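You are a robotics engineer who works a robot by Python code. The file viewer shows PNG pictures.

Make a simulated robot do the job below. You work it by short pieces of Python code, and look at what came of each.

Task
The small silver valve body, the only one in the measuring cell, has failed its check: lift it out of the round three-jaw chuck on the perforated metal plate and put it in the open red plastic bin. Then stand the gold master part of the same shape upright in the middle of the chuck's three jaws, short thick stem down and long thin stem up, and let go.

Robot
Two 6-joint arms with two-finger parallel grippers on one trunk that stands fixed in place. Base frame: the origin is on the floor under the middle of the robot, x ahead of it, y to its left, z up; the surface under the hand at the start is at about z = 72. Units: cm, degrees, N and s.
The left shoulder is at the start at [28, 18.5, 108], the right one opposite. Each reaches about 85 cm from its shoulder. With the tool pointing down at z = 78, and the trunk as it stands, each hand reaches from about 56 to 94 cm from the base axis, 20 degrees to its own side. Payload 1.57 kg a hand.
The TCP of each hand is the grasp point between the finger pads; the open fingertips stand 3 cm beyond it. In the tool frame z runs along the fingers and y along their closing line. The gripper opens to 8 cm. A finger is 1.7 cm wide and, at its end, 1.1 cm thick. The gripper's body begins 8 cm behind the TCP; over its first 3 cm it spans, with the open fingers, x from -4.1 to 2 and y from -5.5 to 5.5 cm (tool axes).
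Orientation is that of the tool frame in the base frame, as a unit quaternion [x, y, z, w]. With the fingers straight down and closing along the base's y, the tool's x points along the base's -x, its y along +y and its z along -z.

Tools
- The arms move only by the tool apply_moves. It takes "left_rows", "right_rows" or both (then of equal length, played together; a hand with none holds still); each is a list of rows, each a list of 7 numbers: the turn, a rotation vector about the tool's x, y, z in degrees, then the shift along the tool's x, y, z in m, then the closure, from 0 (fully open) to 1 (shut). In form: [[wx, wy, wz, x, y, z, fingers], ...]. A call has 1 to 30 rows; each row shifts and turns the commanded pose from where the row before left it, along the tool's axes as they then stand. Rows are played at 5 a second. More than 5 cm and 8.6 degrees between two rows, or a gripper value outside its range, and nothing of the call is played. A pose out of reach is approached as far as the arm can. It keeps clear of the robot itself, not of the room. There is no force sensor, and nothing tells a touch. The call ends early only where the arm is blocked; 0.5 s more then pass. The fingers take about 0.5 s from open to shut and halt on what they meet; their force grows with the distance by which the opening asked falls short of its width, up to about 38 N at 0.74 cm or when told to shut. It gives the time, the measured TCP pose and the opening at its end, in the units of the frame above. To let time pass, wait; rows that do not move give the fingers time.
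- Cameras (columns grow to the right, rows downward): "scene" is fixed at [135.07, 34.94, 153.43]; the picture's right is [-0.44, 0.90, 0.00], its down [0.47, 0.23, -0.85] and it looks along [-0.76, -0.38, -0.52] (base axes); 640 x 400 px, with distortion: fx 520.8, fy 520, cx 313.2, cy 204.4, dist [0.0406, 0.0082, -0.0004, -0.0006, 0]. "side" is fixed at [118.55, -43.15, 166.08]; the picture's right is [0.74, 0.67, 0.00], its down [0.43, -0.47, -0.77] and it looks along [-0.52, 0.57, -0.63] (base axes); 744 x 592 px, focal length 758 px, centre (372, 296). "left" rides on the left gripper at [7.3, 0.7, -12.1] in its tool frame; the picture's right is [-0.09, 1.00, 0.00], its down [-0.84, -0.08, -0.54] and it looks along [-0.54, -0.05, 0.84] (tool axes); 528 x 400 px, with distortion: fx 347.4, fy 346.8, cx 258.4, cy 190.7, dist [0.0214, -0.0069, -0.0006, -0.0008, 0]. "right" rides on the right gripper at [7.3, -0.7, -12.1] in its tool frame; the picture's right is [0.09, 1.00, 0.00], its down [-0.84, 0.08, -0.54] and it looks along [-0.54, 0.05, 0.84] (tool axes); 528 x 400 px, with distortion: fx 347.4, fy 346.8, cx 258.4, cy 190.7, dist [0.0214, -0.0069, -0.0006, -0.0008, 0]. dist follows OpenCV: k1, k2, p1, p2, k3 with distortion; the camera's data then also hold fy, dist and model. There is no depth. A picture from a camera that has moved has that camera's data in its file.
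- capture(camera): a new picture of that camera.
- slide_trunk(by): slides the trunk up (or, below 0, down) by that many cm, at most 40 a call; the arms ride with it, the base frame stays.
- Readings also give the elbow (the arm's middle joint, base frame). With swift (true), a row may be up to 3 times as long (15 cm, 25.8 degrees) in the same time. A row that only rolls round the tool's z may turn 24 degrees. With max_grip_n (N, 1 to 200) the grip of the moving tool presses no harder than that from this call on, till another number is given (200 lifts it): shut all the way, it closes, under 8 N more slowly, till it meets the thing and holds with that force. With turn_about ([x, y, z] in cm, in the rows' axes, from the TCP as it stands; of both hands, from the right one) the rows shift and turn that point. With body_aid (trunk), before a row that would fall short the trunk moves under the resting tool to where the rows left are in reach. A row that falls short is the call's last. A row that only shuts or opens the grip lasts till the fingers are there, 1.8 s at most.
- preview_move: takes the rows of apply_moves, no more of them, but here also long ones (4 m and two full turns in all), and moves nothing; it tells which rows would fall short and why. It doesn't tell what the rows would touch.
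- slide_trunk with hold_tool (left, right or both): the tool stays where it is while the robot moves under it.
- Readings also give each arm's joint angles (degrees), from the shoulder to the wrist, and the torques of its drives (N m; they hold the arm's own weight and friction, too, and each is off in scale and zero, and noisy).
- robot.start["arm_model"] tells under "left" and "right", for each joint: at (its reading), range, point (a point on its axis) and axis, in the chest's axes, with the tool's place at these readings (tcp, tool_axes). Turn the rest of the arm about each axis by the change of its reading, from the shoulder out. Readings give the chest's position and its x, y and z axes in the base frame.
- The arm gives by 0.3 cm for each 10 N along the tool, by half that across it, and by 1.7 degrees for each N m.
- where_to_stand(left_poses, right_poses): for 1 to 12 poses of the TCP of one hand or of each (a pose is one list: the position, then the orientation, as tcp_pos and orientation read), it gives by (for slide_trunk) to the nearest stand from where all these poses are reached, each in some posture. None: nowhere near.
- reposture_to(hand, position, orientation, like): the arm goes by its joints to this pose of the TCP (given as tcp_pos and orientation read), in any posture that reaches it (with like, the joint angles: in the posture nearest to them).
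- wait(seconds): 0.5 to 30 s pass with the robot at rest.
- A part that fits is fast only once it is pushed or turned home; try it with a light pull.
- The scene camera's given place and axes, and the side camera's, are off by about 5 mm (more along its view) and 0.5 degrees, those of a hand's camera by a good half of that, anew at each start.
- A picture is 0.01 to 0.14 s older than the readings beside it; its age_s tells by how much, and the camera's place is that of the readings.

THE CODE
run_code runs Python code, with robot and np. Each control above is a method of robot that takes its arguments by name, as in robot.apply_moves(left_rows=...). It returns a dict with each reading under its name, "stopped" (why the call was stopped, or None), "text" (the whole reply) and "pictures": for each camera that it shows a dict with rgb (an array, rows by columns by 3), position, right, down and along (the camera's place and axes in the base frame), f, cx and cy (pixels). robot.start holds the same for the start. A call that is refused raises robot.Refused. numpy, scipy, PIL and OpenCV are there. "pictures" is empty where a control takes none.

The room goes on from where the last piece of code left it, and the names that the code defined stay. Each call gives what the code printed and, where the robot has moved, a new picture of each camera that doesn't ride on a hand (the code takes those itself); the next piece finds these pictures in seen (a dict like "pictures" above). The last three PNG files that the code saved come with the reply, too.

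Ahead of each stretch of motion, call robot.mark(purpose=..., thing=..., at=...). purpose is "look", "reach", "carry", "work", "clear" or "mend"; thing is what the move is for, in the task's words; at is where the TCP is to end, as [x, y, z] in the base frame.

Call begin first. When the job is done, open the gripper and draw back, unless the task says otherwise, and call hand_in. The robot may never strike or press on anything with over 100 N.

Request:
begin()

```text
The code runs in /workdir/runs/start0.
time_s: 0.0
left_tcp_pos: [55.22, 24.51, 128.63]
left_orientation: [0.001, 1.0, 0.0, 0.0]
left_opening: 8.0
left_joint angles: [12.6, -5.5, 0.0, 82.2, 0.0, 103.3, -12.6]
left_joint torques: [0.52, -6.05, -0.09, -7.23, -0.02, 0.05, 0.04]
left_elbow: [28.31, 18.64, 141.09]
right_tcp_pos: [55.56, -25.12, 127.6]
right_orientation: [0.0, 1.0, 0.001, 0.0]
right_opening: 8.02
right_joint angles: [13.4, -5.5, 0.0, 84.4, 0.0, 101.1, -13.4]
right_joint torques: [-0.22, -7.46, 0.9, -3.89, 0.01, 0.01, -0.02]
right_elbow: [28.1, -18.63, 141.23]
trunk travel left (down, up): [-67.5, 31.5]
chest position: [28.07, -0.02, 108.05]
chest axes: [[1.0, 0.0, -0.0001], [0.0, 1.0, 0.0], [0.0001, 0.0, 1.0]]
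at 0 s; pictures: scene, side
```

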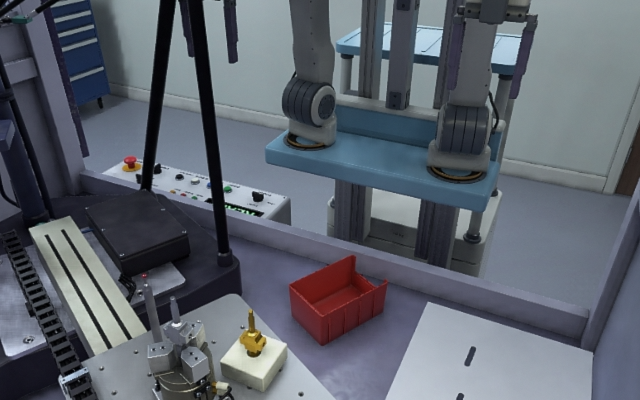

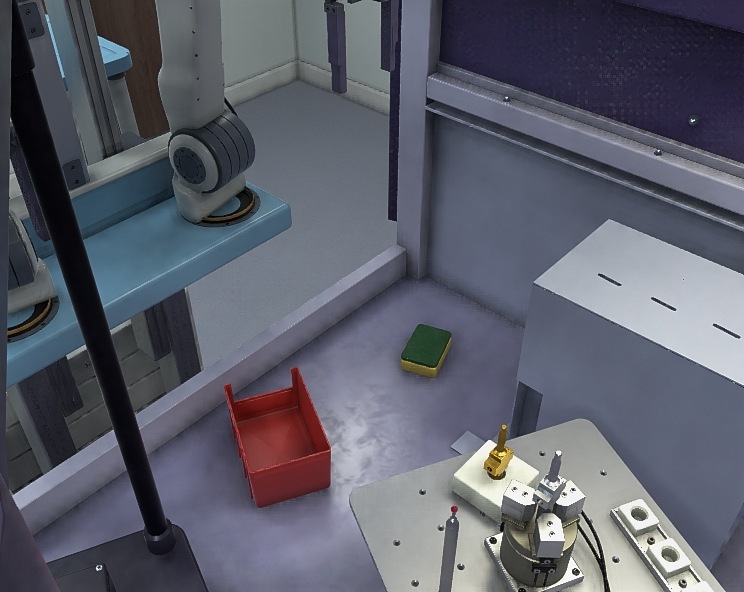

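```python
import numpy as np, cv2, json
from PIL import Image
print(robot.start.keys())
print(robot.start['arm_model'])
for k,v in robot.start['pictures'].items():
    print(k,{a:b for a,b in v.items() if a!='rgb'})
P0=robot.start['pictures']
def crop(rgb,x0,y0,x1,y1,s,name):
    im=Image.fromarray(rgb[y0:y1,x0:x1]).resize(((x1-x0)*s,(y1-y0)*s),Image.BICUBIC); im.save(name)
crop(P0['scene']['rgb'],100,250,330,400,5,'a.png')
crop(P0['side']['rgb'],420,400,640,592,5,'b.png')
L=robot.capture(camera='left');R=robot.capture(camera='right')
print(L['text']);
Image.fromarray(np.hstack([L['pictures']['left']['rgb'],R['pictures']['right']['rgb']])).save('c.png')
print({a:b for a,b in L['pictures']['left'].items() if a!='rgb'})
```

```text
dict_keys(['stopped', 'text', 'time_s', 'left_tcp_pos', 'left_orientation', 'left_opening', 'left_joint angles', 'left_joint torques', 'left_elbow', 'right_tcp_pos', 'right_orientation', 'right_opening', 'right_joint angles', 'right_joint torques', 'right_elbow', 'trunk travel left (down, up)', 'chest position', 'chest axes', 'pictures', 'arm_model'])
{'left': {'at': [12.55, -5.53, 0.0, 82.24, -0.01, 103.3, -12.55], 'range': [[-112.0, 112.0], [-18.0, 155.0], [0.0, 0.0], [2.0, 147.0], [-164.0, 164.0], [-115.0, 115.0], [-172.0, 172.0]], 'point': [[-0.01, 18.5, -9.99], [-0.01, 18.5, 0.01], [-0.94, 18.29, 9.82], [0.35, 18.58, 33.06], [8.41, 20.37, 38.66], [27.23, 24.56, 43.22], [27.23, 24.57, 36.22]], 'axis': [[-0.0001, 0.0, 1.0], [-0.2173, 0.9761, 0.0], [0.0, 0.0, 0.0], [-0.2173, 0.9761, 0.0], [-0.9499, -0.2115, -0.23], [-0.2173, 0.9761, 0.0001], [0.0001, -0.0001, 1.0]], 'slides': [False, False, False, False, False, False, False], 'tcp': [27.23, 24.57, 20.72], 'tool_axes': [[-1.0, 0.0, 0.0001], [0.0, 1.0, 0.0001], [-0.0001, 0.0001, -1.0]]}, 'right':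 {'at': [13.37, -5.53, 0.0, 84.42, 0.0, 101.12, -13.37], 'range': [[-112.0, 112.0], [-18.0, 155.0], [0.0, 0.0], [2.0, 147.0], [-164.0, 164.0], [-115.0, 115.0], [-172.0, 172.0]], 'point': [[-0.01, -18.5, -9.99], [-0.01, -18.5, 0.01], [-0.93, -18.28, 9.82], [0.35, -18.58, 33.06], [8.58, -20.54, 38.34], [27.5, -25.04, 42.16], [27.5, -25.04, 35.16]], 'axis': [[0.0001, 0.0, -1.0], [0.2312, 0.9729, 0.0], [0.0, 0.0, 0.0], [0.2312, 0.9729, 0.0], [0.9547, -0.2269, 0.1928], [0.2312, 0.9729, 0.0], [-0.0001, 0.0, -1.0]], 'slides': [False, False, False, False, False, False, False], 'tcp': [27.5, -25.04, 19.66], 'tool_axes': [[-1.0, -0.0001, 0.0001], [-0.0001, 1.0, 0.0], [-0.0001, 0.0, -1.0]]}}
scene {'position': array([135.07,  34.94, 153.43]), 'right': array([-0.4445,  0.8958,  0.    ]), 'down': array([ 0.4695,  0.233 , -0.8517]), 'along': array([-0.7629, -0.3785, -0.5241]), 'f': 520.8, 'cx': 313.2, 'cy': 204.4, 'fy': 520.0, 'dist': array([ 0.0406,  0.0082, -0.0004, -0.0006,  0.    ]), 'model': 'radial', 'age_s': 0.126}
right {'position': array([ 48.06, -25.86, 139.72]), 'right': array([-0.0932,  0.9956,  0.0016]), 'down': array([0.8366, 0.0775, 0.5423]), 'along': array([ 0.5398,  0.0518, -0.8402]), 'f': 347.4, 'cx': 258.4, 'cy': 190.7, 'fy': 346.8, 'dist': array([ 0.0214, -0.0069, -0.0006, -0.0008,  0.    ]), 'model': 'radial', 'age_s': 0.022}
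left {'position': array([ 47.85,  25.16, 140.82]), 'right': array([ 9.160e-02,  9.958e-01, -9.000e-04]), 'down': array([ 0.8367, -0.0765,  0.5423]), 'along': array([ 0.54  , -0.0504, -0.8402]), 'f': 347.4, 'cx': 258.4, 'cy': 190.7, 'fy': 346.8, 'dist': array([ 0.0214, -0.0069, -0.0006, -0.0008,  0.    ]), 'model': 'radial', 'age_s': 0.022}
side {'position': array([118.55, -43.15, 166.08]), 'right': array([0.7393, 0.6734, 0.    ]), 'down': array([ 0.4273, -0.4691, -0.7729]), 'along': array([-0.5205,  0.5714, -0.6345]), 'f': 757.8, 'cx': 372.0, 'cy': 296.0, 'age_s': 0.111}
taken
{'position': array([ 47.85,  25.16, 140.82]), 'right': array([ 9.160e-02,  9.958e-01, -9.000e-04]), 'down': array([ 0.8367, -0.0765,  0.5423]), 'along': array([ 0.54  , -0.0504, -0.8402]), 'f': 347.4, 'cx': 258.4, 'cy': 190.7, 'fy': 346.8, 'dist': array([ 0.0214, -0.0069, -0.0006, -0.0008,  0.    ]), 'model': 'radial', 'age_s': 0.022}
at 0 s; pictures: a.png, b.png, c.png
```

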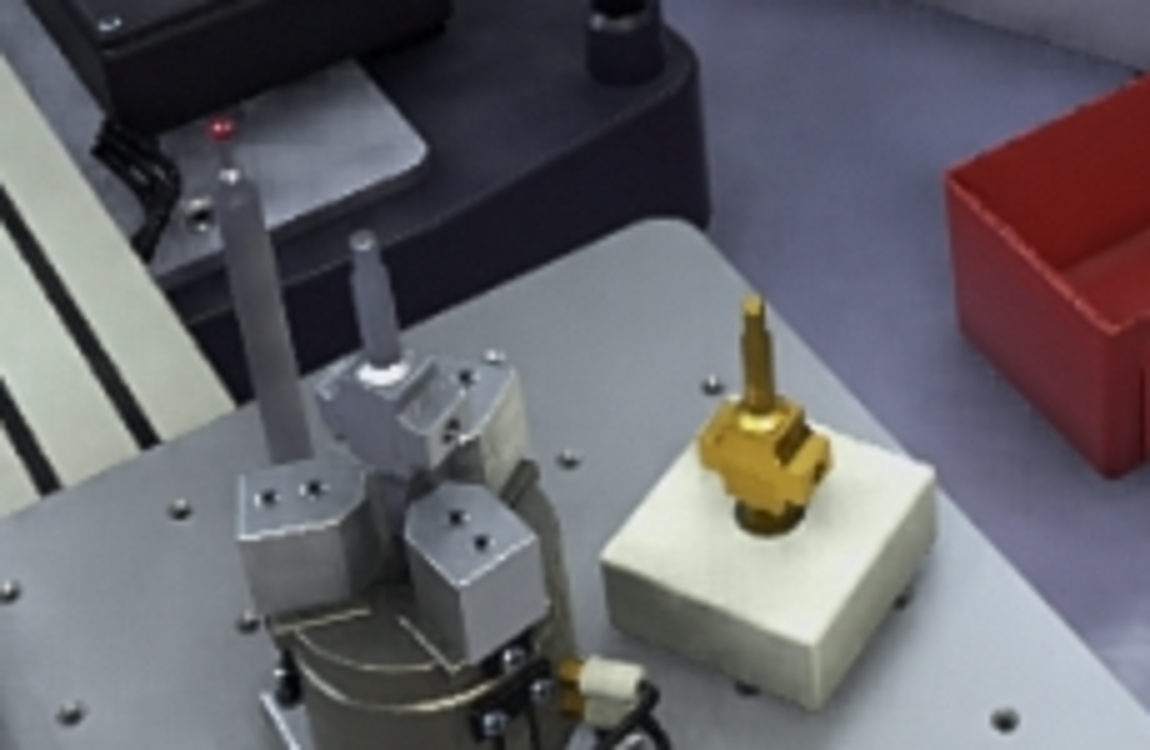

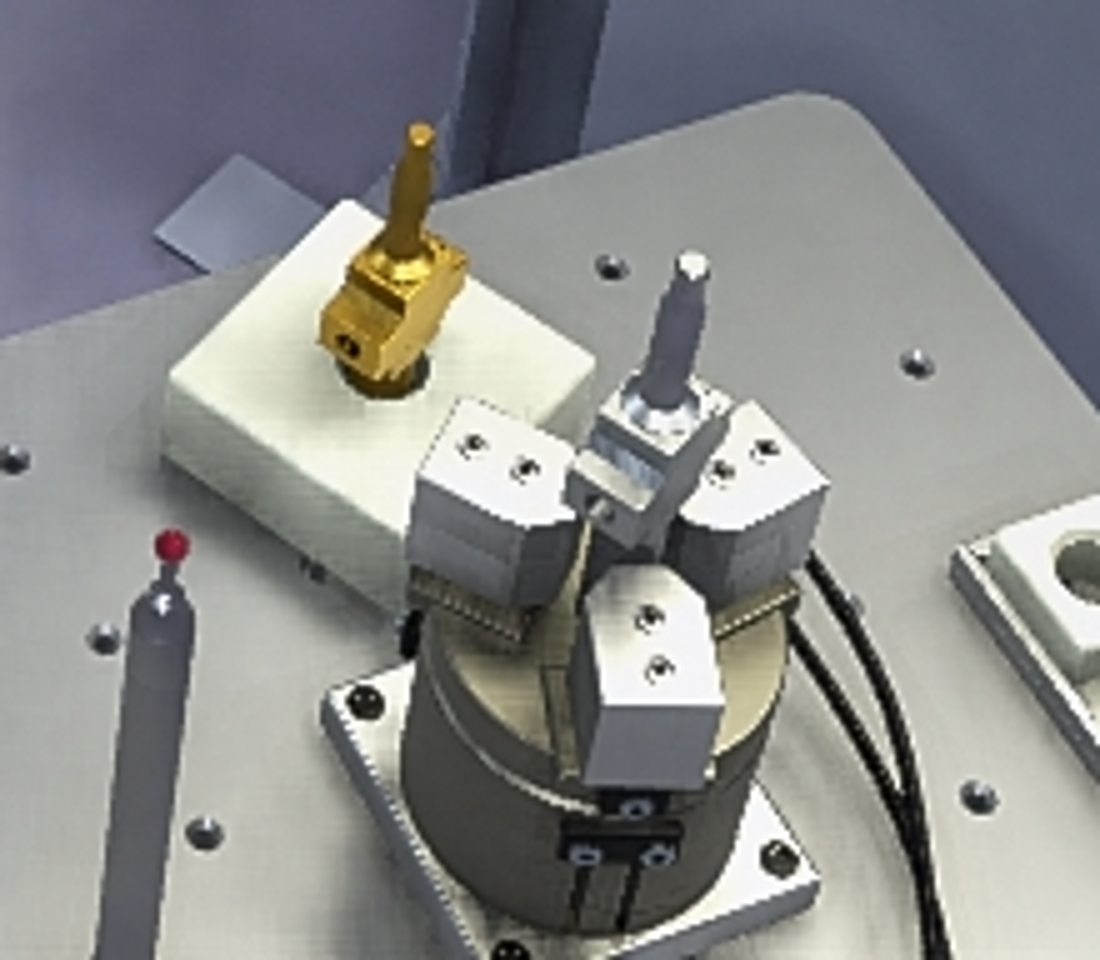

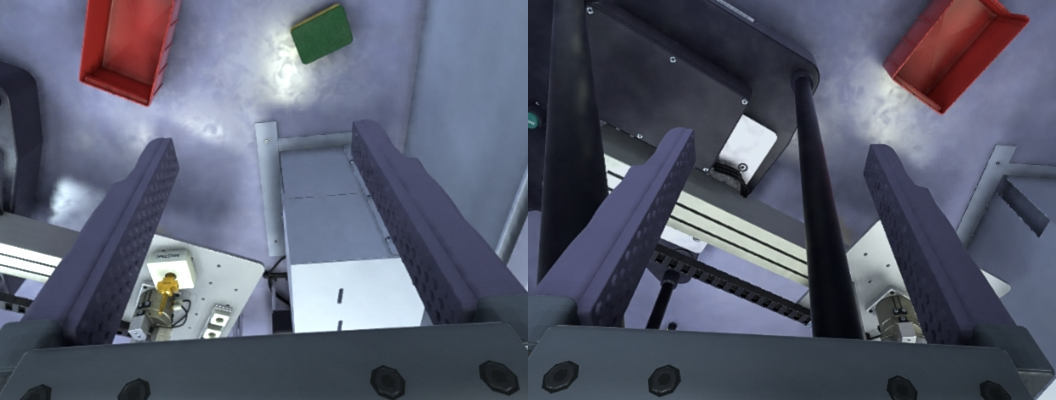

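```python
from scipy.spatial.transform import Rotation as Rot
def ray(c,u,v):
    fx=c['f'];fy=c.get('fy',fx)
    K=np.array([[fx,0,c['cx']],[0,fy,c['cy']],[0,0,1]])
    d=c.get('dist',None)
    if d is None: x,y=(u-c['cx'])/fx,(v-c['cy'])/fy
    else: x,y=cv2.undistortPoints(np.array([[[u,v]]],float),K,np.array(d,float))[0,0]
    r=x*np.array(c['right'])+y*np.array(c['down'])+np.array(c['along'])
    return np.array(c['position'],float),r/np.linalg.norm(r)
def proj(c,p):
    p=np.atleast_2d(np.array(p,float))-np.array(c['position'])
    q=np.stack([p@c['right'],p@c['down'],p@c['along']],1)
    fx=c['f'];fy=c.get('fy',fx)
    K=np.array([[fx,0,c['cx']],[0,fy,c['cy']],[0,0,1]])
    d=c.get('dist',np.zeros(5))
    return cv2.projectPoints(q,np.zeros(3),np.zeros(3),K,np.array(d,float))[0][:,0]
def tri(*obs):
    A=np.zeros((3,3));b=np.zeros(3);rs=[]
    for c,u,v in obs:
        o,r=ray(c,u,v);M=np.eye(3)-np.outer(r,r);A+=M;b+=M@o;rs.append((o,r))
    p=np.linalg.solve(A,b)
    return p.round(2),[round(float(np.linalg.norm(np.cross(p-o,r))),2) for o,r in rs]
def onz(c,u,v,z):
    o,r=ray(c,u,v);return (o+r*(z-o[2])/r[2]).round(2)
S=P0['scene'];D=P0['side']
def a(x,y): return (S,100+(x+.5)/5-.5,250+(y+.5)/5-.5)
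def b(x,y): return (D,420+(x+.5)/5-.5,400+(y+.5)/5-.5)
print('silver tip',tri(a(363,240),b(692,265)))
print('gold tip',tri(a(753,301),b(421,133)))
print('ruby',tri(a(222,128),b(172,546)))
print('silver collar',tri(a(383,368),b(662,408)))
print('gold collar',tri(a(760,415),b(402,262)))
print('gold hole',tri(a(770,515),b(384,372)))
print('block corners',tri(a(602,556),b(595,360)),tri(a(815,645),b(595,360)),tri(a(935,467),b(348,200)),tri(a(602,556),b(410,520)))
crop(P0['scene']['rgb'],270,240,400,360,8,'a.png')
crop(P0['side']['rgb'],210,350,350,520,6,'b.png')
crop(L['pictures']['left']['rgb'],110,230,270,350,7,'c.png')
```

```text
silver tip (array([1.015e+02, 4.000e-02, 1.126e+02]), [0.17, 0.17])
gold tip (array([ 93.26,   4.84, 105.71]), [0.23, 0.23])
ruby (array([ 97.  ,  -8.89, 109.34]), [0.19, 0.19])
silver collar (array([101.58,  -0.  , 108.62]), [0.19, 0.19])
gold collar (array([ 93.33,   4.8 , 101.62]), [0.23, 0.23])
gold hole (array([93.31,  4.84, 97.79]), [0.24, 0.24])
block corners (array([ 98.86,   4.29, 102.45]), [0.56, 0.56]) (array([96.57,  8.26, 97.79]), [0.25, 0.25]) (array([89.92,  8.18, 97.98]), [0.26, 0.26]) (array([96.37,  1.66, 98.06]), [0.08, 0.08])
at 0 s; pictures: a.png, b.png, c.png
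```

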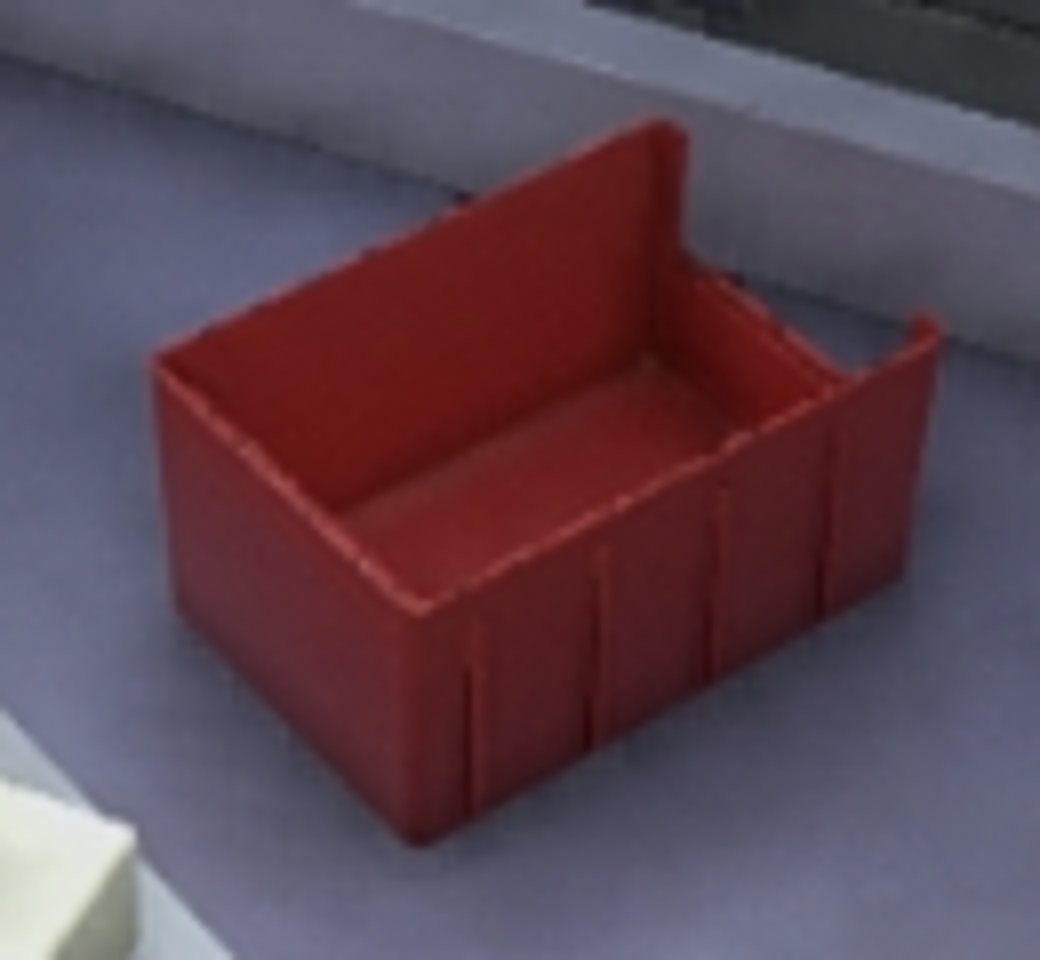

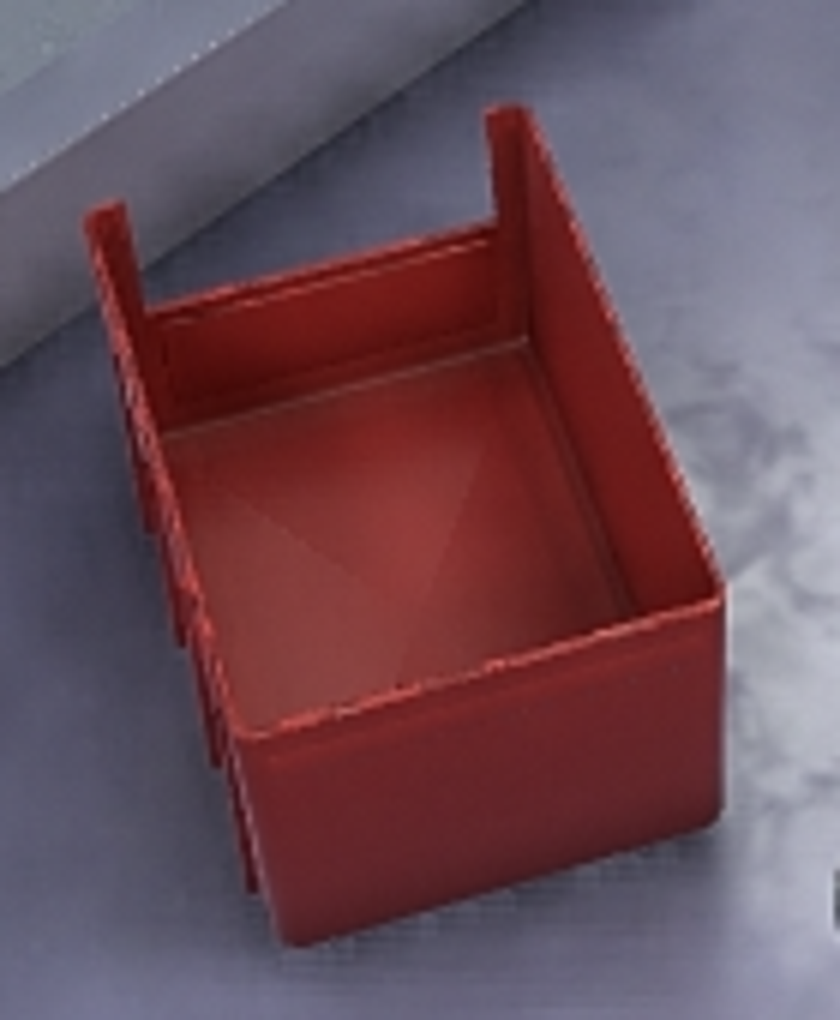

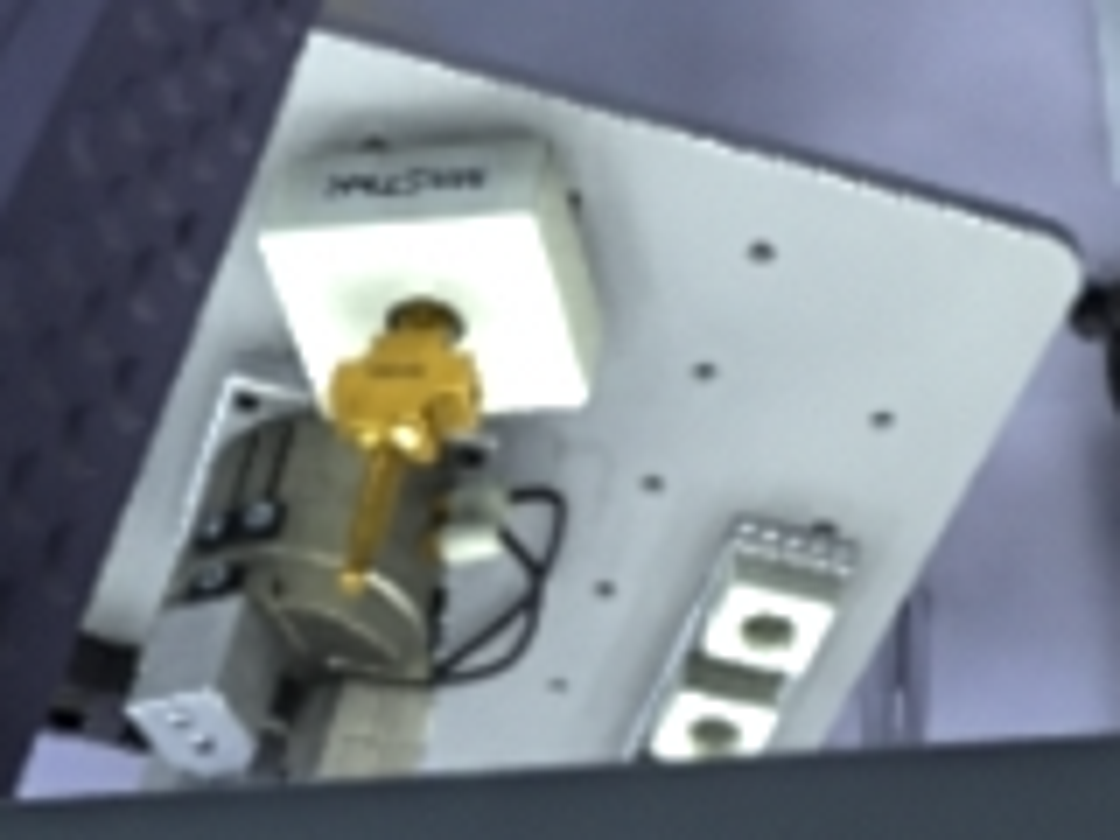

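```python
np.set_printoptions(suppress=True,precision=2)
def a2(x,y): return (S,270+(x+.5)/8-.5,240+(y+.5)/8-.5)
def b2(x,y): return (D,210+(x+.5)/6-.5,350+(y+.5)/6-.5)
print('bin', tri(a2(157,358),b2(243,738)), tri(a2(420,610),b2(722,598)), tri(a2(665,120),b2(90,210)), tri(a2(938,322),b2(520,105)))
print('bin bottom', tri(a2(180,608),b2(290,945)), tri(a2(420,845),b2(720,820)))
print('jaw screws', tri(a(267,497),b(659,668)),tri(a(314,488),b(650,617)),tri(a(456,517),b(722,470)),tri(a(481,541),b(765,448)),tri(a(465,376),b(473,444)))
def crop2(rgb,x0,y0,x1,y1,s,name):
    im=Image.fromarray(rgb[y0:y1,x0:x1]).resize(((x1-x0)*s,(y1-y0)*s),Image.LANCZOS); im.save(name)
crop2(P0['scene']['rgb'],140,285,280,390,9,'a.png')
crop2(P0['side']['rgb'],470,415,600,560,8,'b.png')
print(robot.where_to_stand(left_poses=[[101.5,0,111,0,1,0,0],[93.3,4.8,104,0,1,0,0],[101.5,0,120,0,1,0,0]]))
```

```text
bin (array([62.78, -6.67, 82.42]), [0.29, 0.29]) (array([68.03,  3.44, 82.44]), [0.23, 0.23]) (array([47.64,  1.32, 82.67]), [0.17, 0.17]) (array([53.01, 11.16, 82.93]), [0.29, 0.29])
bin bottom (array([62.65, -6.21, 73.84]), [0.21, 0.21]) (array([67.65,  3.27, 73.96]), [0.33, 0.33])
jaw screws (array([103.64,  -2.44, 105.13]), [0.19, 0.19]) (array([102.92,  -1.61, 105.12]), [0.2, 0.2]) (array([102.2 ,   2.1 , 105.18]), [0.2, 0.2]) (array([102.55,   3.1 , 105.19]), [0.2, 0.2]) (array([ 98.32,  -0.62, 105.18]), [0.19, 0.19])
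{'stopped': None, 'text': 'by: None', 'by': None, 'pictures': {}}
at 0 s; pictures: scene, side, a.png, b.png
```

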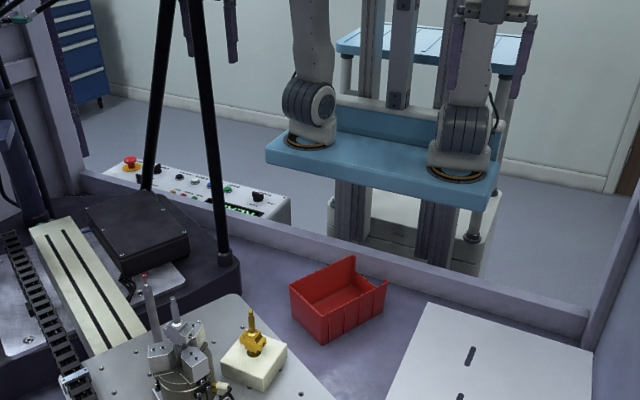

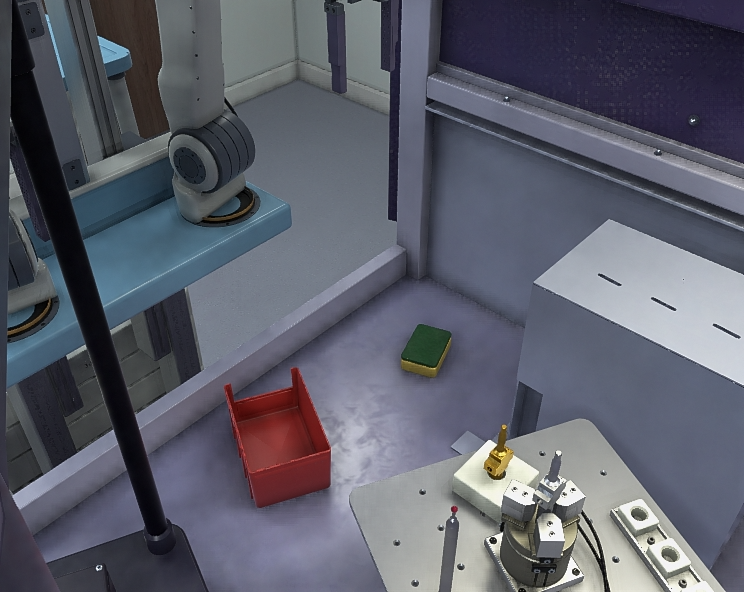

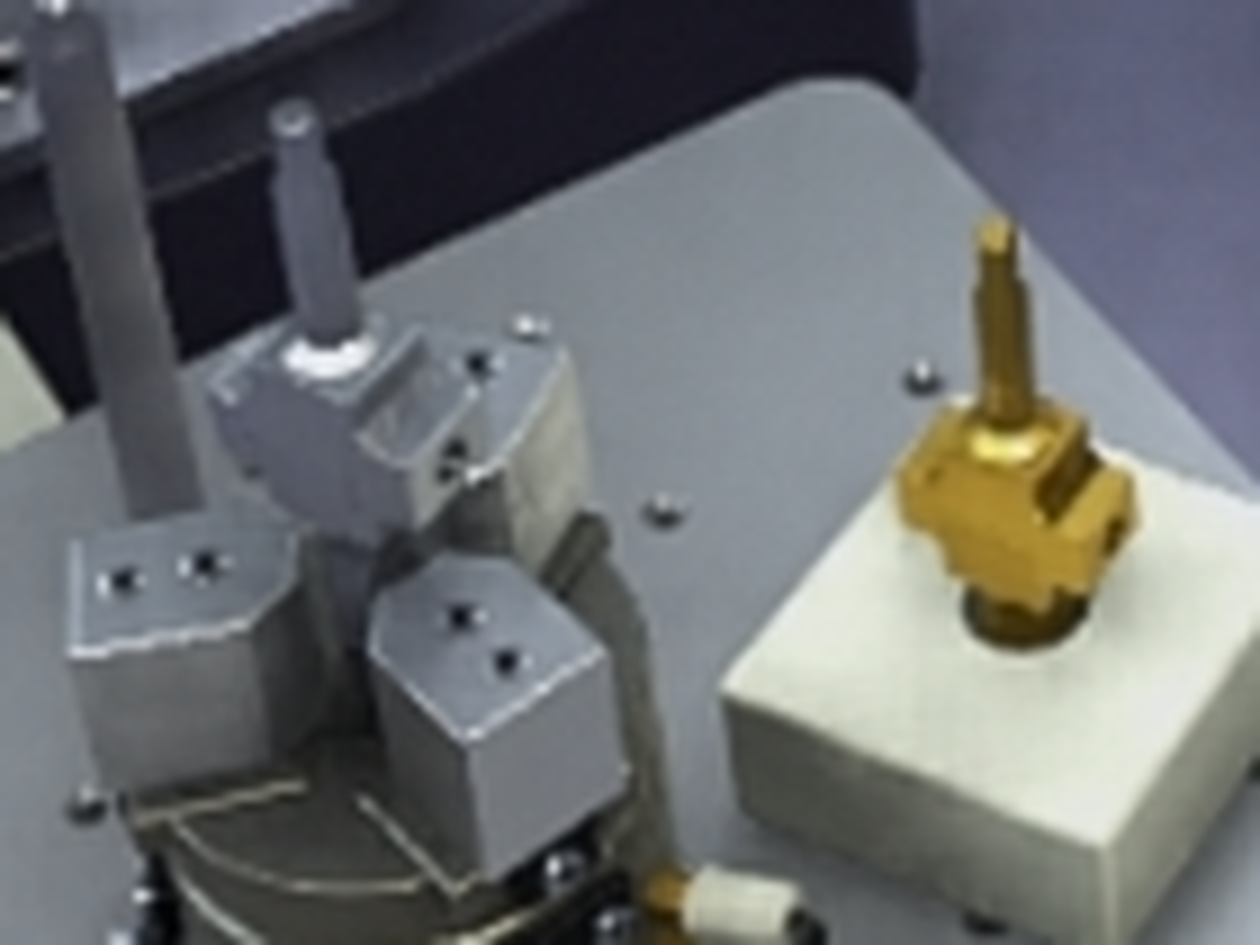

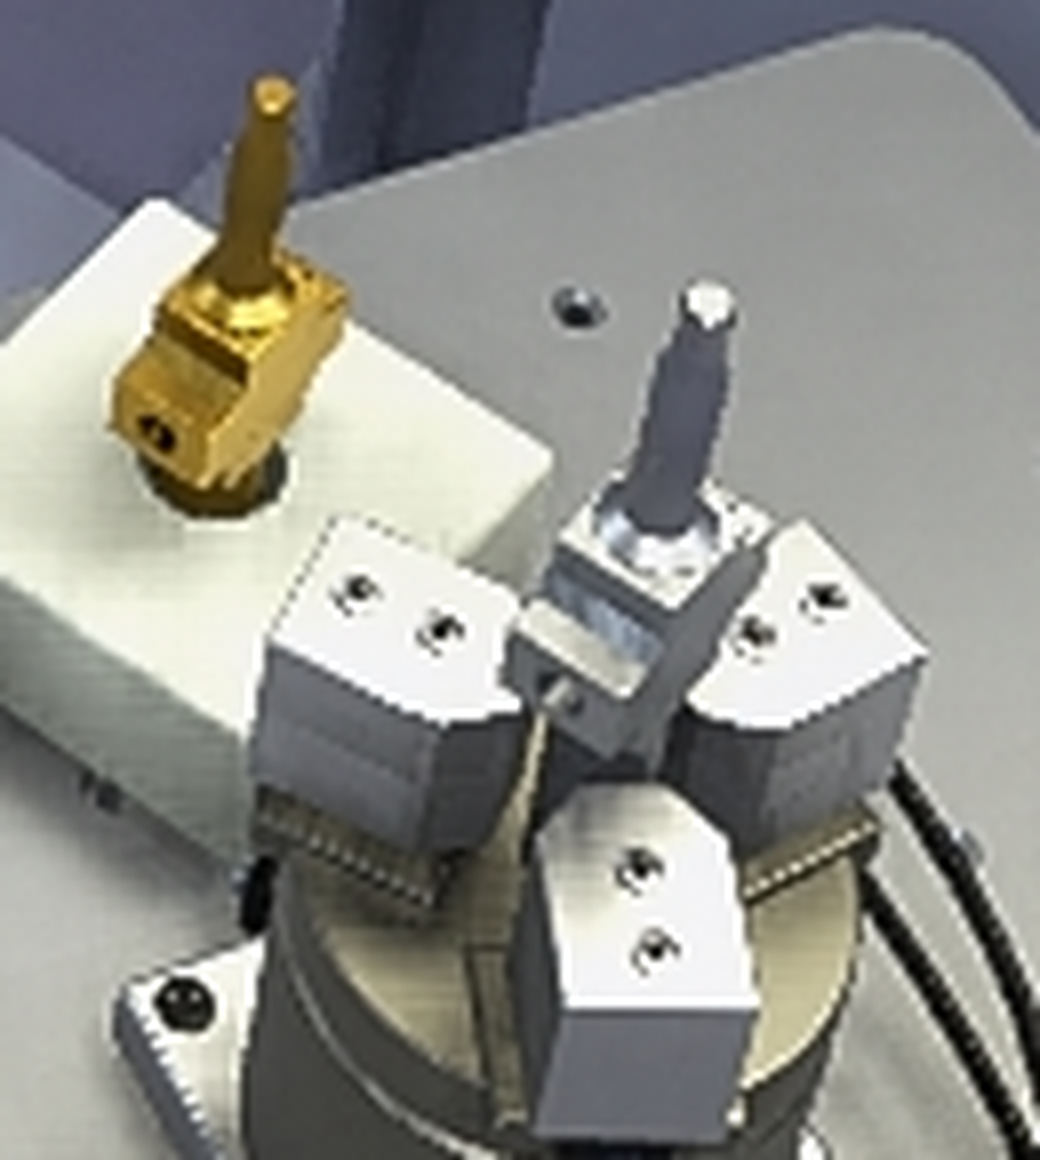

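```python
Lc=L['pictures']['left'];Rc=R['pictures']['right']
print('cab',tri((S,428,302),(D,533,284)),tri((S,592,352),(D,610,220)))
def c1(x,y): return (Lc,110+(x+.5)/7-.5,230+(y+.5)/7-.5)
print('gold tip w/ left cam',tri(a(753,301),b(421,133),c1(351,580)), proj(Lc,[93.26,4.84,105.71]), c1(351,580)[1:])
print('block corner',proj(Lc,[89.92,8.18,97.98]),c1(531,213)[1:])
print('bin corners L/R', tri((Lc,149,105),(Rc,942-528,113)), tri((Lc,80,80),(Rc,886-528,70)))
print('plate hole', tri(a(712,384),b(14,459)))
print('strut foot',tri((S,224,258),(D,158,537)))
print('sponge',tri((Lc,322,34),(D,427,346)))
def Rtool(tilt,head):
    return Rot.from_euler('z',head,degrees=True)*Rot.from_euler('y',-tilt,degrees=True)*Rot.from_quat([0,1,0,0])
for t in (45,50,55,60,65):
  for h in (-14,):
    q=list(Rtool(t,h).as_quat())
    print(t,h,robot.where_to_stand(left_poses=[[101.5,0,110.5]+q,[93.3,4.8,103.5]+q,[101.5,0,116]+q])['text'])
```

```text
cab (array([ 83.16,  25.56, 107.13]), [0.3, 0.3]) (array([ 83.46,  44.4 , 107.6 ]), [0.3, 0.3])
gold tip w/ left cam (array([ 92.87,   5.03, 105.06]), [0.55, 0.39, 0.46]) [[156.63 320.44]] (159.71428571428572, 312.42857142857144)
block corner [[182.3  268.08]] (185.42857142857144, 260.0)
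bin corners L/R (array([67.11,  3.74, 80.26]), [0.24, 0.24]) (array([61.58, -7.5 , 78.82]), [0.28, 0.28])
plate hole (array([87.64, -0.95, 95.22]), [0.21, 0.21])
strut foot (array([ 63.84, -21.76,  85.08]), [0.09, 0.09])
sponge (array([59.31, 35.73, 73.85]), [0.44, 0.44])
45 -14 by: None
50 -14 by: 20.0
55 -14 by: 20.0
60 -14 by: 10.0
65 -14 by: 10.0
at 0 s; pictures: scene, side
```

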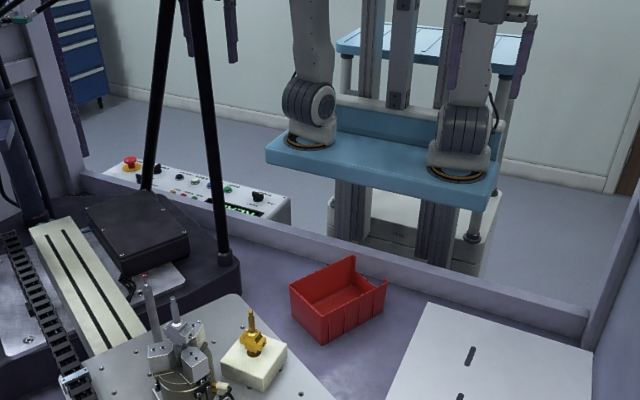

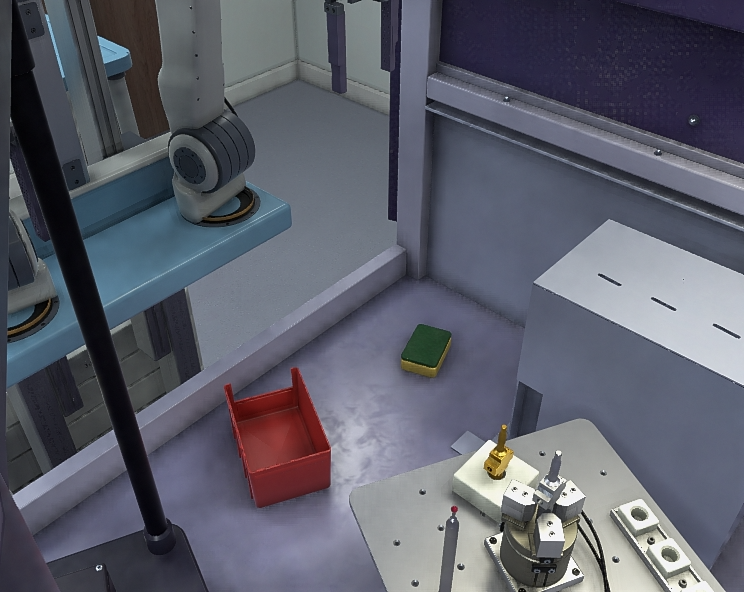

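```python
from scipy.spatial.transform import Slerp
from scipy.optimize import least_squares
AM=robot.start['arm_model']['left']
def fk(q,chest=np.array([28.07,-0.02,108.05])):
    R=np.eye(3);t=np.zeros(3);pts=[]
    for i in range(7):
        ax=np.array(AM['axis'][i]);p=np.array(AM['point'][i])
        pts.append(R@p+t+chest)
        if np.linalg.norm(ax)<.5: continue
        Ri=Rot.from_rotvec(ax/np.linalg.norm(ax)*np.radians(q[i]-AM['at'][i])).as_matrix()
        t=R@(p-Ri@p)+t;R=R@Ri
    return R@np.array(AM['tcp'])+t+chest,Rot.from_matrix(R@np.array(AM['tool_axes']).T),pts
def ik(p,r,q0,dz=0):
    ch=np.array([28.07,-0.02,108.05+dz])
    def f(q):
        P,Rr,_=fk(q,ch);return np.r_[P-p,np.degrees((Rr.inv()*r).as_rotvec())*.3,q[2],1e-4*(q-q0)]
    s=least_squares(f,np.array(q0,float));return s.x,np.linalg.norm(s.fun[:6])
q0=np.array(robot.start['left_joint angles'])
for t,h in [(55,-14),(60,-14),(65,-14),(70,-14),(60,-10),(60,-20)]:
    for p in ([101.5,0,109.5],[101.5,0,115],[93.3,4.8,102.5]):
        q,e=ik(np.array(p),Rtool(t,h),[-14,50,0,45,0,20,0]);print(t,h,p,q.round(1),round(e,2))
def rows_from(p0,r0,poses):
    rows=[]
    for p,r,g in poses:
        w=np.degrees((r0.inv()*r).as_rotvec());t=r0.inv().apply(np.array(p)-p0)/100
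        rows.append([float(x) for x in (*w,*t,g)]);p0,r0=np.array(p,float),r
    return rows
p_s=np.array(robot.start['left_tcp_pos']);r_s=Rot.from_quat(robot.start['left_orientation'])
pv=robot.preview_move(left_rows=rows_from(p_s,r_s,[([94,2,115],Rtool(60,-14),0),([101.5,0,109.5],Rtool(60,-14),0),([101.5,0,115],Rtool(60,-14),0)]))
print(pv)
```

```text
55 -14 [101.5, 0, 109.5] [-14.2  52.1  -0.   50.9  -0.4  22.1   0.4] 0.0
55 -14 [101.5, 0, 115] [-14.2  51.9   0.   40.5  -0.3  32.6   0.3] 0.0
55 -14 [93.3, 4.8, 102.5] [-11.   39.3  -0.   90.4 -27.9  -5.2  26.1] 0.0
60 -14 [101.5, 0, 109.5] [-14.2  50.    0.   58.2  -0.7  11.8   0.8] 0.0
60 -14 [101.5, 0, 115] [-14.2  48.3  -0.   50.6  -0.4  21.1   0.5] 0.0
60 -14 [93.3, 4.8, 102.5] [-11.   39.4   0.   94.1 -11.2 -13.7   9.4] 0.0
65 -14 [101.5, 0, 109.5] [-14.2  48.9  -0.   63.9  -3.9   2.3   4. ] 0.0
65 -14 [101.5, 0, 115] [-14.2  46.3  -0.   57.9  -0.8  10.8   0.9] 0.0
65 -14 [93.3, 4.8, 102.5] [-10.9  40.   -0.   97.1  -7.5 -22.3   5.6] 0.0
70 -14 [101.5, 0, 109.5] [-14.2  48.5   0.   68.3   1.4  -6.8  -1.3] 0.0
70 -14 [101.5, 0, 115] [-14.2  45.3  -0.   63.4  -7.1   1.3   7.1] 0.0
70 -14 [93.3, 4.8, 102.5] [-10.8  41.2   0.   99.5  -5.8 -30.7   3.9] 0.0
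60 -10 [101.5, 0, 109.5] [-15.6  50.2  -0.   57.9 -21.9  13.   24.2] 0.0
60 -10 [101.5, 0, 115] [-15.6  48.5  -0.   50.2 -13.   21.9  14.9] 0.0
60 -10 [93.3, 4.8, 102.5] [-12.6  39.4   0.   94.1   9.6 -13.6  -8.1] 0.0
60 -20 [101.5, 0, 109.5] [-12.1  50.3  -0.   57.5  29.2  14.1 -32.4] 0.0
60 -20 [101.5, 0, 115] [-12.1  48.7   0.   49.8  18.   22.7 -20.6] 0.0
60 -20 [93.3, 4.8, 102.5] [ -8.5  39.7  -0.   93.4 -38.8 -16.   31.9] 0.0
{'stopped': None, 'text': 'every row is in reach', 'every row is in reach': '', 'pictures': {}}
at 0 s; pictures: scene, side
```

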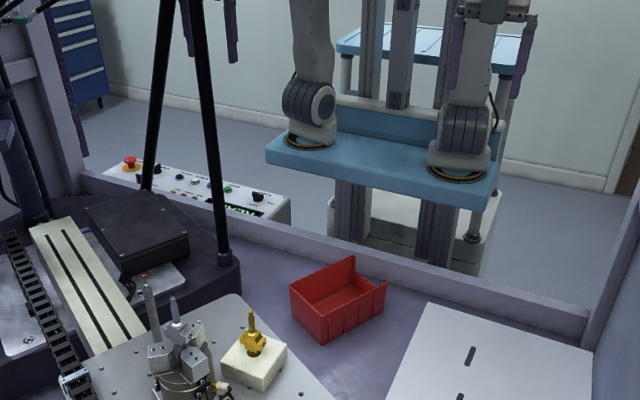

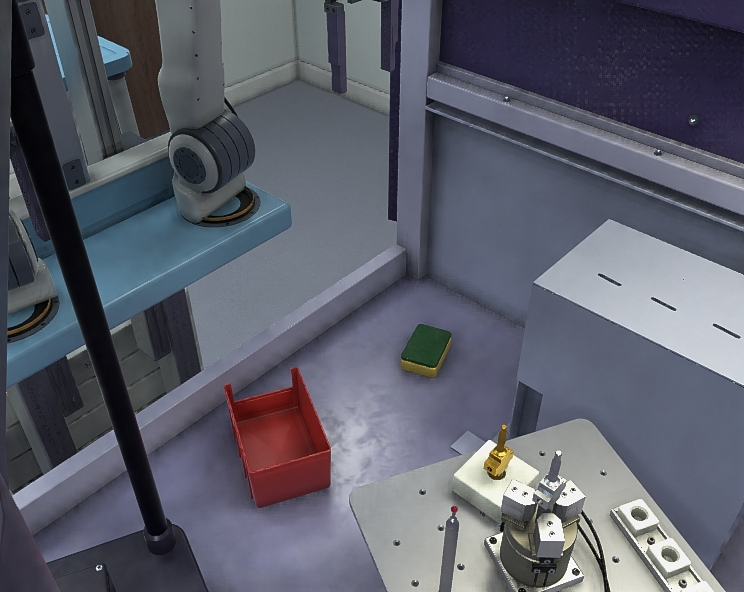

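```python
from scipy.interpolate import CubicSpline, PchipInterpolator
def mkpath(wps,step=3.0,astep=6.0,n=None):
    # wps: list of [x,y,z,tilt,head,closure]; smooth, eased
    W=np.array(wps,float)
    d=np.maximum(np.linalg.norm(np.diff(W[:,:3],axis=0),axis=1)/step,np.linalg.norm(np.diff(W[:,3:5],axis=0),axis=1)/astep)
    d=np.maximum(d,1e-3);s=np.r_[0,np.cumsum(d)]
    f=PchipInterpolator(s,W,axis=0)
    if n is None: n=int(np.ceil(s[-1]*1.25))+1
    u=np.arange(1,n+1)/n;ra=0.2
    e=np.where(u<ra,u*u/(2*ra),np.where(u>1-ra,(1-ra)-(1-u)**2/(2*ra),u-ra/2))/(1-ra)
    return f(e*s[-1])
cmd=dict(p=p_s.copy(),r=r_s,w=np.r_[p_s,0,0,0]);qcur=q0.copy()
def torows(W): return rows_from(cmd['p'],cmd['r'],[(w[:3],Rtool(w[3],w[4]),float(np.clip(w[5],0,1))) for w in W])
def check(W,show=True):
    q=qcur.copy()
    for w in W:
        q,e=ik(w[:3],Rtool(w[3],w[4]),q)
        if show: print(w.round(1),q.round(0),round(e,2))
    rows=np.array(torows(W));print(len(W),'max step',np.linalg.norm(rows[:,3:6],axis=1).max()*100,np.linalg.norm(rows[:,:3],axis=1).max())
    print(robot.preview_move(left_rows=rows.tolist())['text'])
def go(W,**kw):
    global qcur,last
    r=robot.apply_moves(left_rows=torows(W),**kw);last=r
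    cmd.update(p=np.array(W[-1][:3]),r=Rtool(*W[-1][3:5]),w=np.array(W[-1]))
    qcur=np.array(r['left_joint angles'])
    rm=Rot.from_quat(r['left_orientation'])
    print('stopped',r['stopped'],'t',r['time_s'],'tcp',r['left_tcp_pos'],'err',np.array(r['left_tcp_pos'])-cmd['p'],'rot err',np.degrees((rm*cmd['r'].inv()).as_rotvec()),'open',r['left_opening'])
    print('q',r['left_joint angles'],'tq',r['left_joint torques'],'chest',r['chest position'])
    return r
shots={}
def snap(name):
    shots[name]={k:robot.capture(camera=k)['pictures'][k] for k in ('left','scene','side')}
    shots[name]['tcp']=np.array(last['left_tcp_pos']);shots[name]['rot']=Rot.from_quat(last['left_orientation']);shots[name]['open']=last['left_opening']
    return shots[name]
W=mkpath([cmd['w'],[86,8.5,118,42,-24,0.5]],step=3.5)
check(W)
W2=mkpath([W[-1],[96,3,113,60,-28,.5],[101.5,0,109.5,60,-28,.5]])
q=qcur.copy()
for w in np.vstack([W,W2]): q,e=ik(w[:3],Rtool(w[3],w[4]),q); 
print(q,e)
```

```text
[ 55.7  24.3 128.5   0.7  -0.4   0. ] [ 12.  -6.  -0.  83.   0. 102. -12.] 0.0
[ 57.2  23.5 128.    2.7  -1.5   0. ] [ 10.  -5.   0.  83.   1.  99. -12.] 0.0
[ 59.6  22.2 127.1   6.   -3.4   0.1] [  8.  -4.  -0.  84.   1.  94. -11.] 0.0
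[ 62.4  20.8 126.2   9.7  -5.6   0.1] [  5.  -2.   0.  85.   2.  88. -11.] 0.0
[ 65.1  19.4 125.2  13.5  -7.7   0.2] [  3.  -1.  -0.  86.   2.  82. -11.] 0.0
[ 67.9  17.9 124.3  17.2  -9.9   0.2] [  1.   1.  -0.  86.   3.  76. -11.] 0.0
[ 70.6  16.5 123.3  21.  -12.    0.2] [ -0.   3.  -0.  86.   4.  70. -12.] 0.0
[ 73.4  15.1 122.4  24.8 -14.1   0.3] [ -2.   6.  -0.  86.   6.  64. -14.] 0.0
[ 76.1  13.6 121.4  28.5 -16.3   0.3] [ -3.   9.  -0.  86.   8.  58. -16.] 0.0
[ 78.9  12.2 120.5  32.2 -18.4   0.4] [ -4.  12.  -0.  85.  10.  52. -19.] 0.0
[ 81.6  10.8 119.5  36.  -20.6   0.4] [ -4.  15.  -0.  84.  13.  47. -22.] 0.0
[ 84.    9.5 118.7  39.3 -22.5   0.5] [ -5.  18.  -0.  83.  17.  42. -26.] 0.0
[ 85.5   8.8 118.2  41.3 -23.6   0.5] [ -5.  20.  -0.  82.  19.  40. -29.] 0.0
[ 86.    8.5 118.   42.  -24.    0.5] [ -5.  21.  -0.  81.  20.  39. -30.] 0.0
14 max step 3.2398849166226964 4.318876869654767
every row is in reach
[ -9.43  51.89  -0.    54.47  47.97  21.8  -55.38] 6.859376721061028e-07
at 0 s; pictures: scene, side
```

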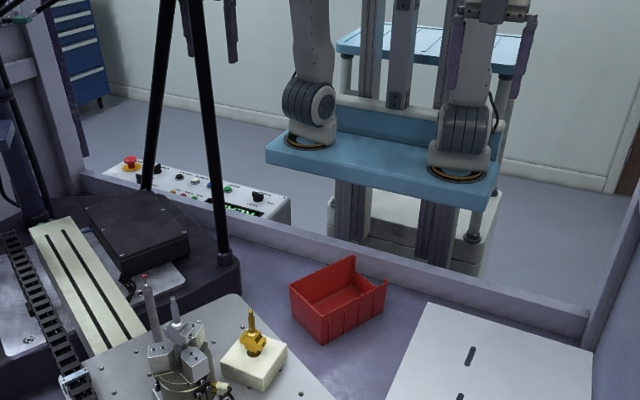

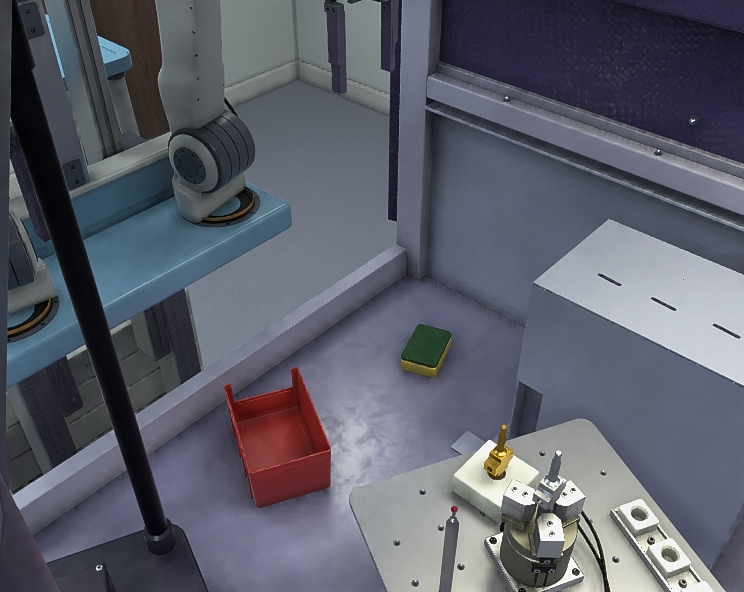

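```python
robot.mark(purpose='reach',thing='silver valve body',at=[101.5,0,109.5])
go(W)
s1=snap('s1')
crop2(s1['left']['rgb'],0,0,528,400,2,'a.png')
```

```text
stopped None t 3.6 tcp [86.13, 8.72, 117.96] err [ 0.13  0.22 -0.04] rot err [-0.02  0.25  0.37] open 4.01
q [-4.9, 21.4, 0.0, 80.5, 19.8, 39.5, -29.6] tq [0.54, -13.78, -0.12, -9.06, 0.13, -0.76, 0.08] chest [28.07, -0.02, 108.05]
at 4 s; pictures: scene, side, a.png
```

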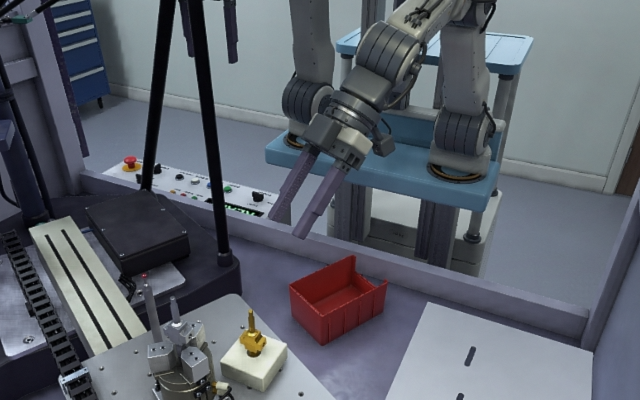

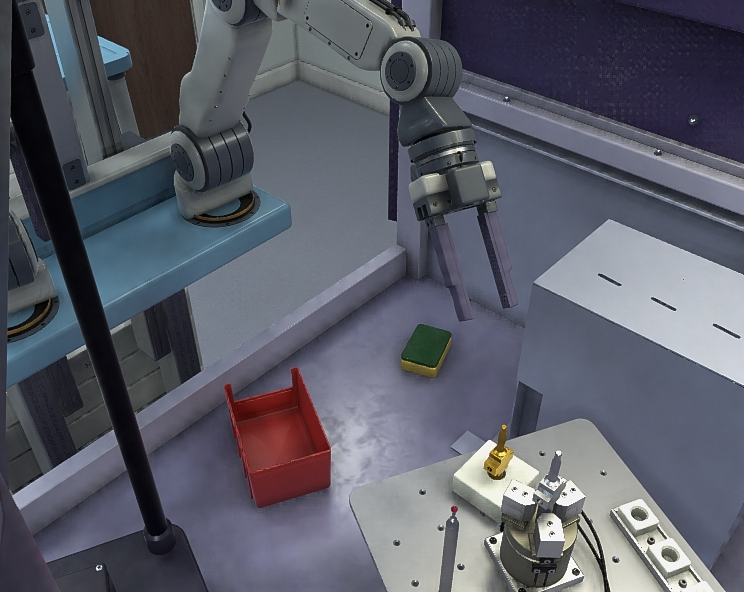

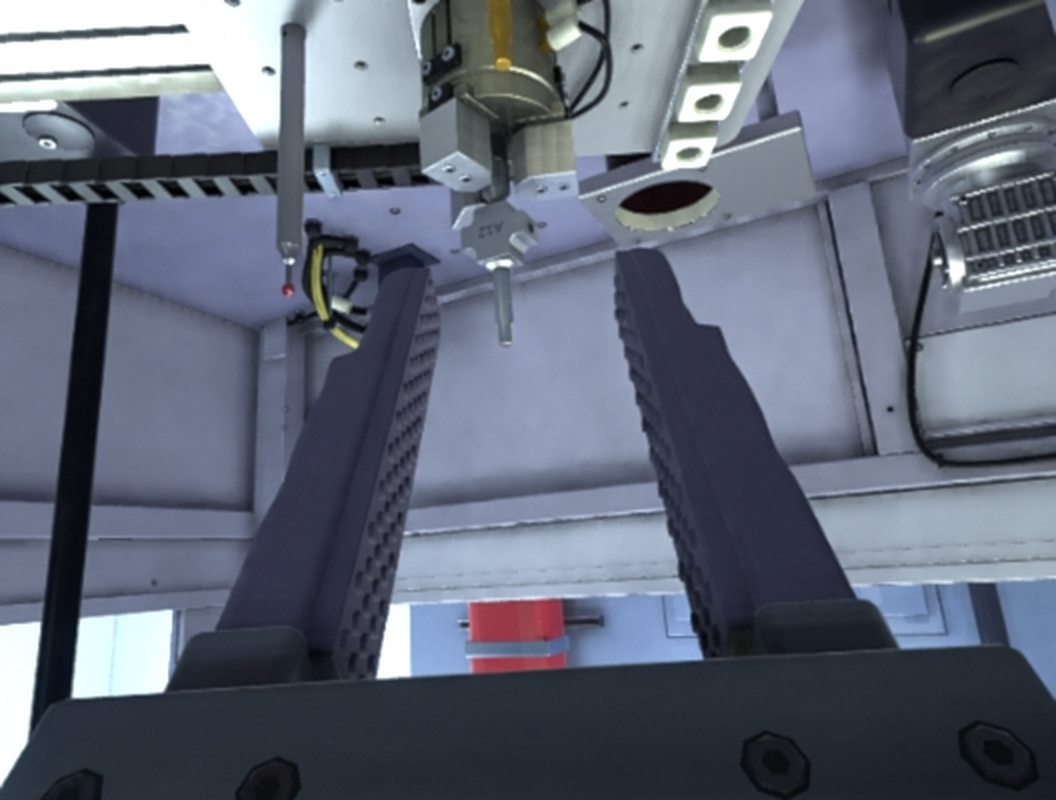

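```python
from PIL import ImageDraw
def gcrop(rgb,x0,y0,x1,y1,s,name=None,pts=None,grid=10,gam=1):
    sub=(255*(rgb[y0:y1,x0:x1]/255.)**gam).astype(np.uint8)
    im=Image.fromarray(sub).resize(((x1-x0)*s,(y1-y0)*s),Image.BICUBIC);d=ImageDraw.Draw(im)
    for x in range((x0//grid+1)*grid,x1,grid):
        X=(x-x0+.5)*s;d.line([X,0,X,8],fill=(0,255,0));d.text((X+2,8),str(x),fill=(0,255,0))
    for y in range((y0//grid+1)*grid,y1,grid):
        Y=(y-y0+.5)*s;d.line([0,Y,8,Y],fill=(0,255,0));d.text((10,Y-5),str(y),fill=(0,255,0))
    if pts is not None:
        for u,v in pts:
            X=(u-x0+.5)*s;Y=(v-y0+.5)*s;d.line([X-4,Y,X+4,Y],fill=(255,0,0));d.line([X,Y-4,X,Y+4],fill=(255,0,0))
    if name: im.save(name)
    return im
def tipcorners(s,z=3.0):
    o=s['open']/2
    return np.array([s['tcp']+s['rot'].apply([x,y,z]) for y in (-o-1.1,-o,o,o+1.1) for x in (-.85,.85)])
gcrop(s1['left']['rgb'],130,10,340,190,6,'a.png',proj(s1['left'],tipcorners(s1)))
gcrop(s1['scene']['rgb'],255,180,345,250,10,'b.png',proj(s1['scene'],tipcorners(s1)),gam=.7)
gcrop(s1['side']['rgb'],435,265,535,335,10,'c.png',proj(s1['side'],tipcorners(s1)),gam=.7)
print(proj(s1['left'],[[101.5,0.04,112.6],[93.26,4.84,105.71],[97,-8.89,109.34]]))
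```

```text
[[251.63 181.15]
 [249.87  50.93]
 [145.37 155.05]]
at 4 s; pictures: a.png, b.png, c.png
```

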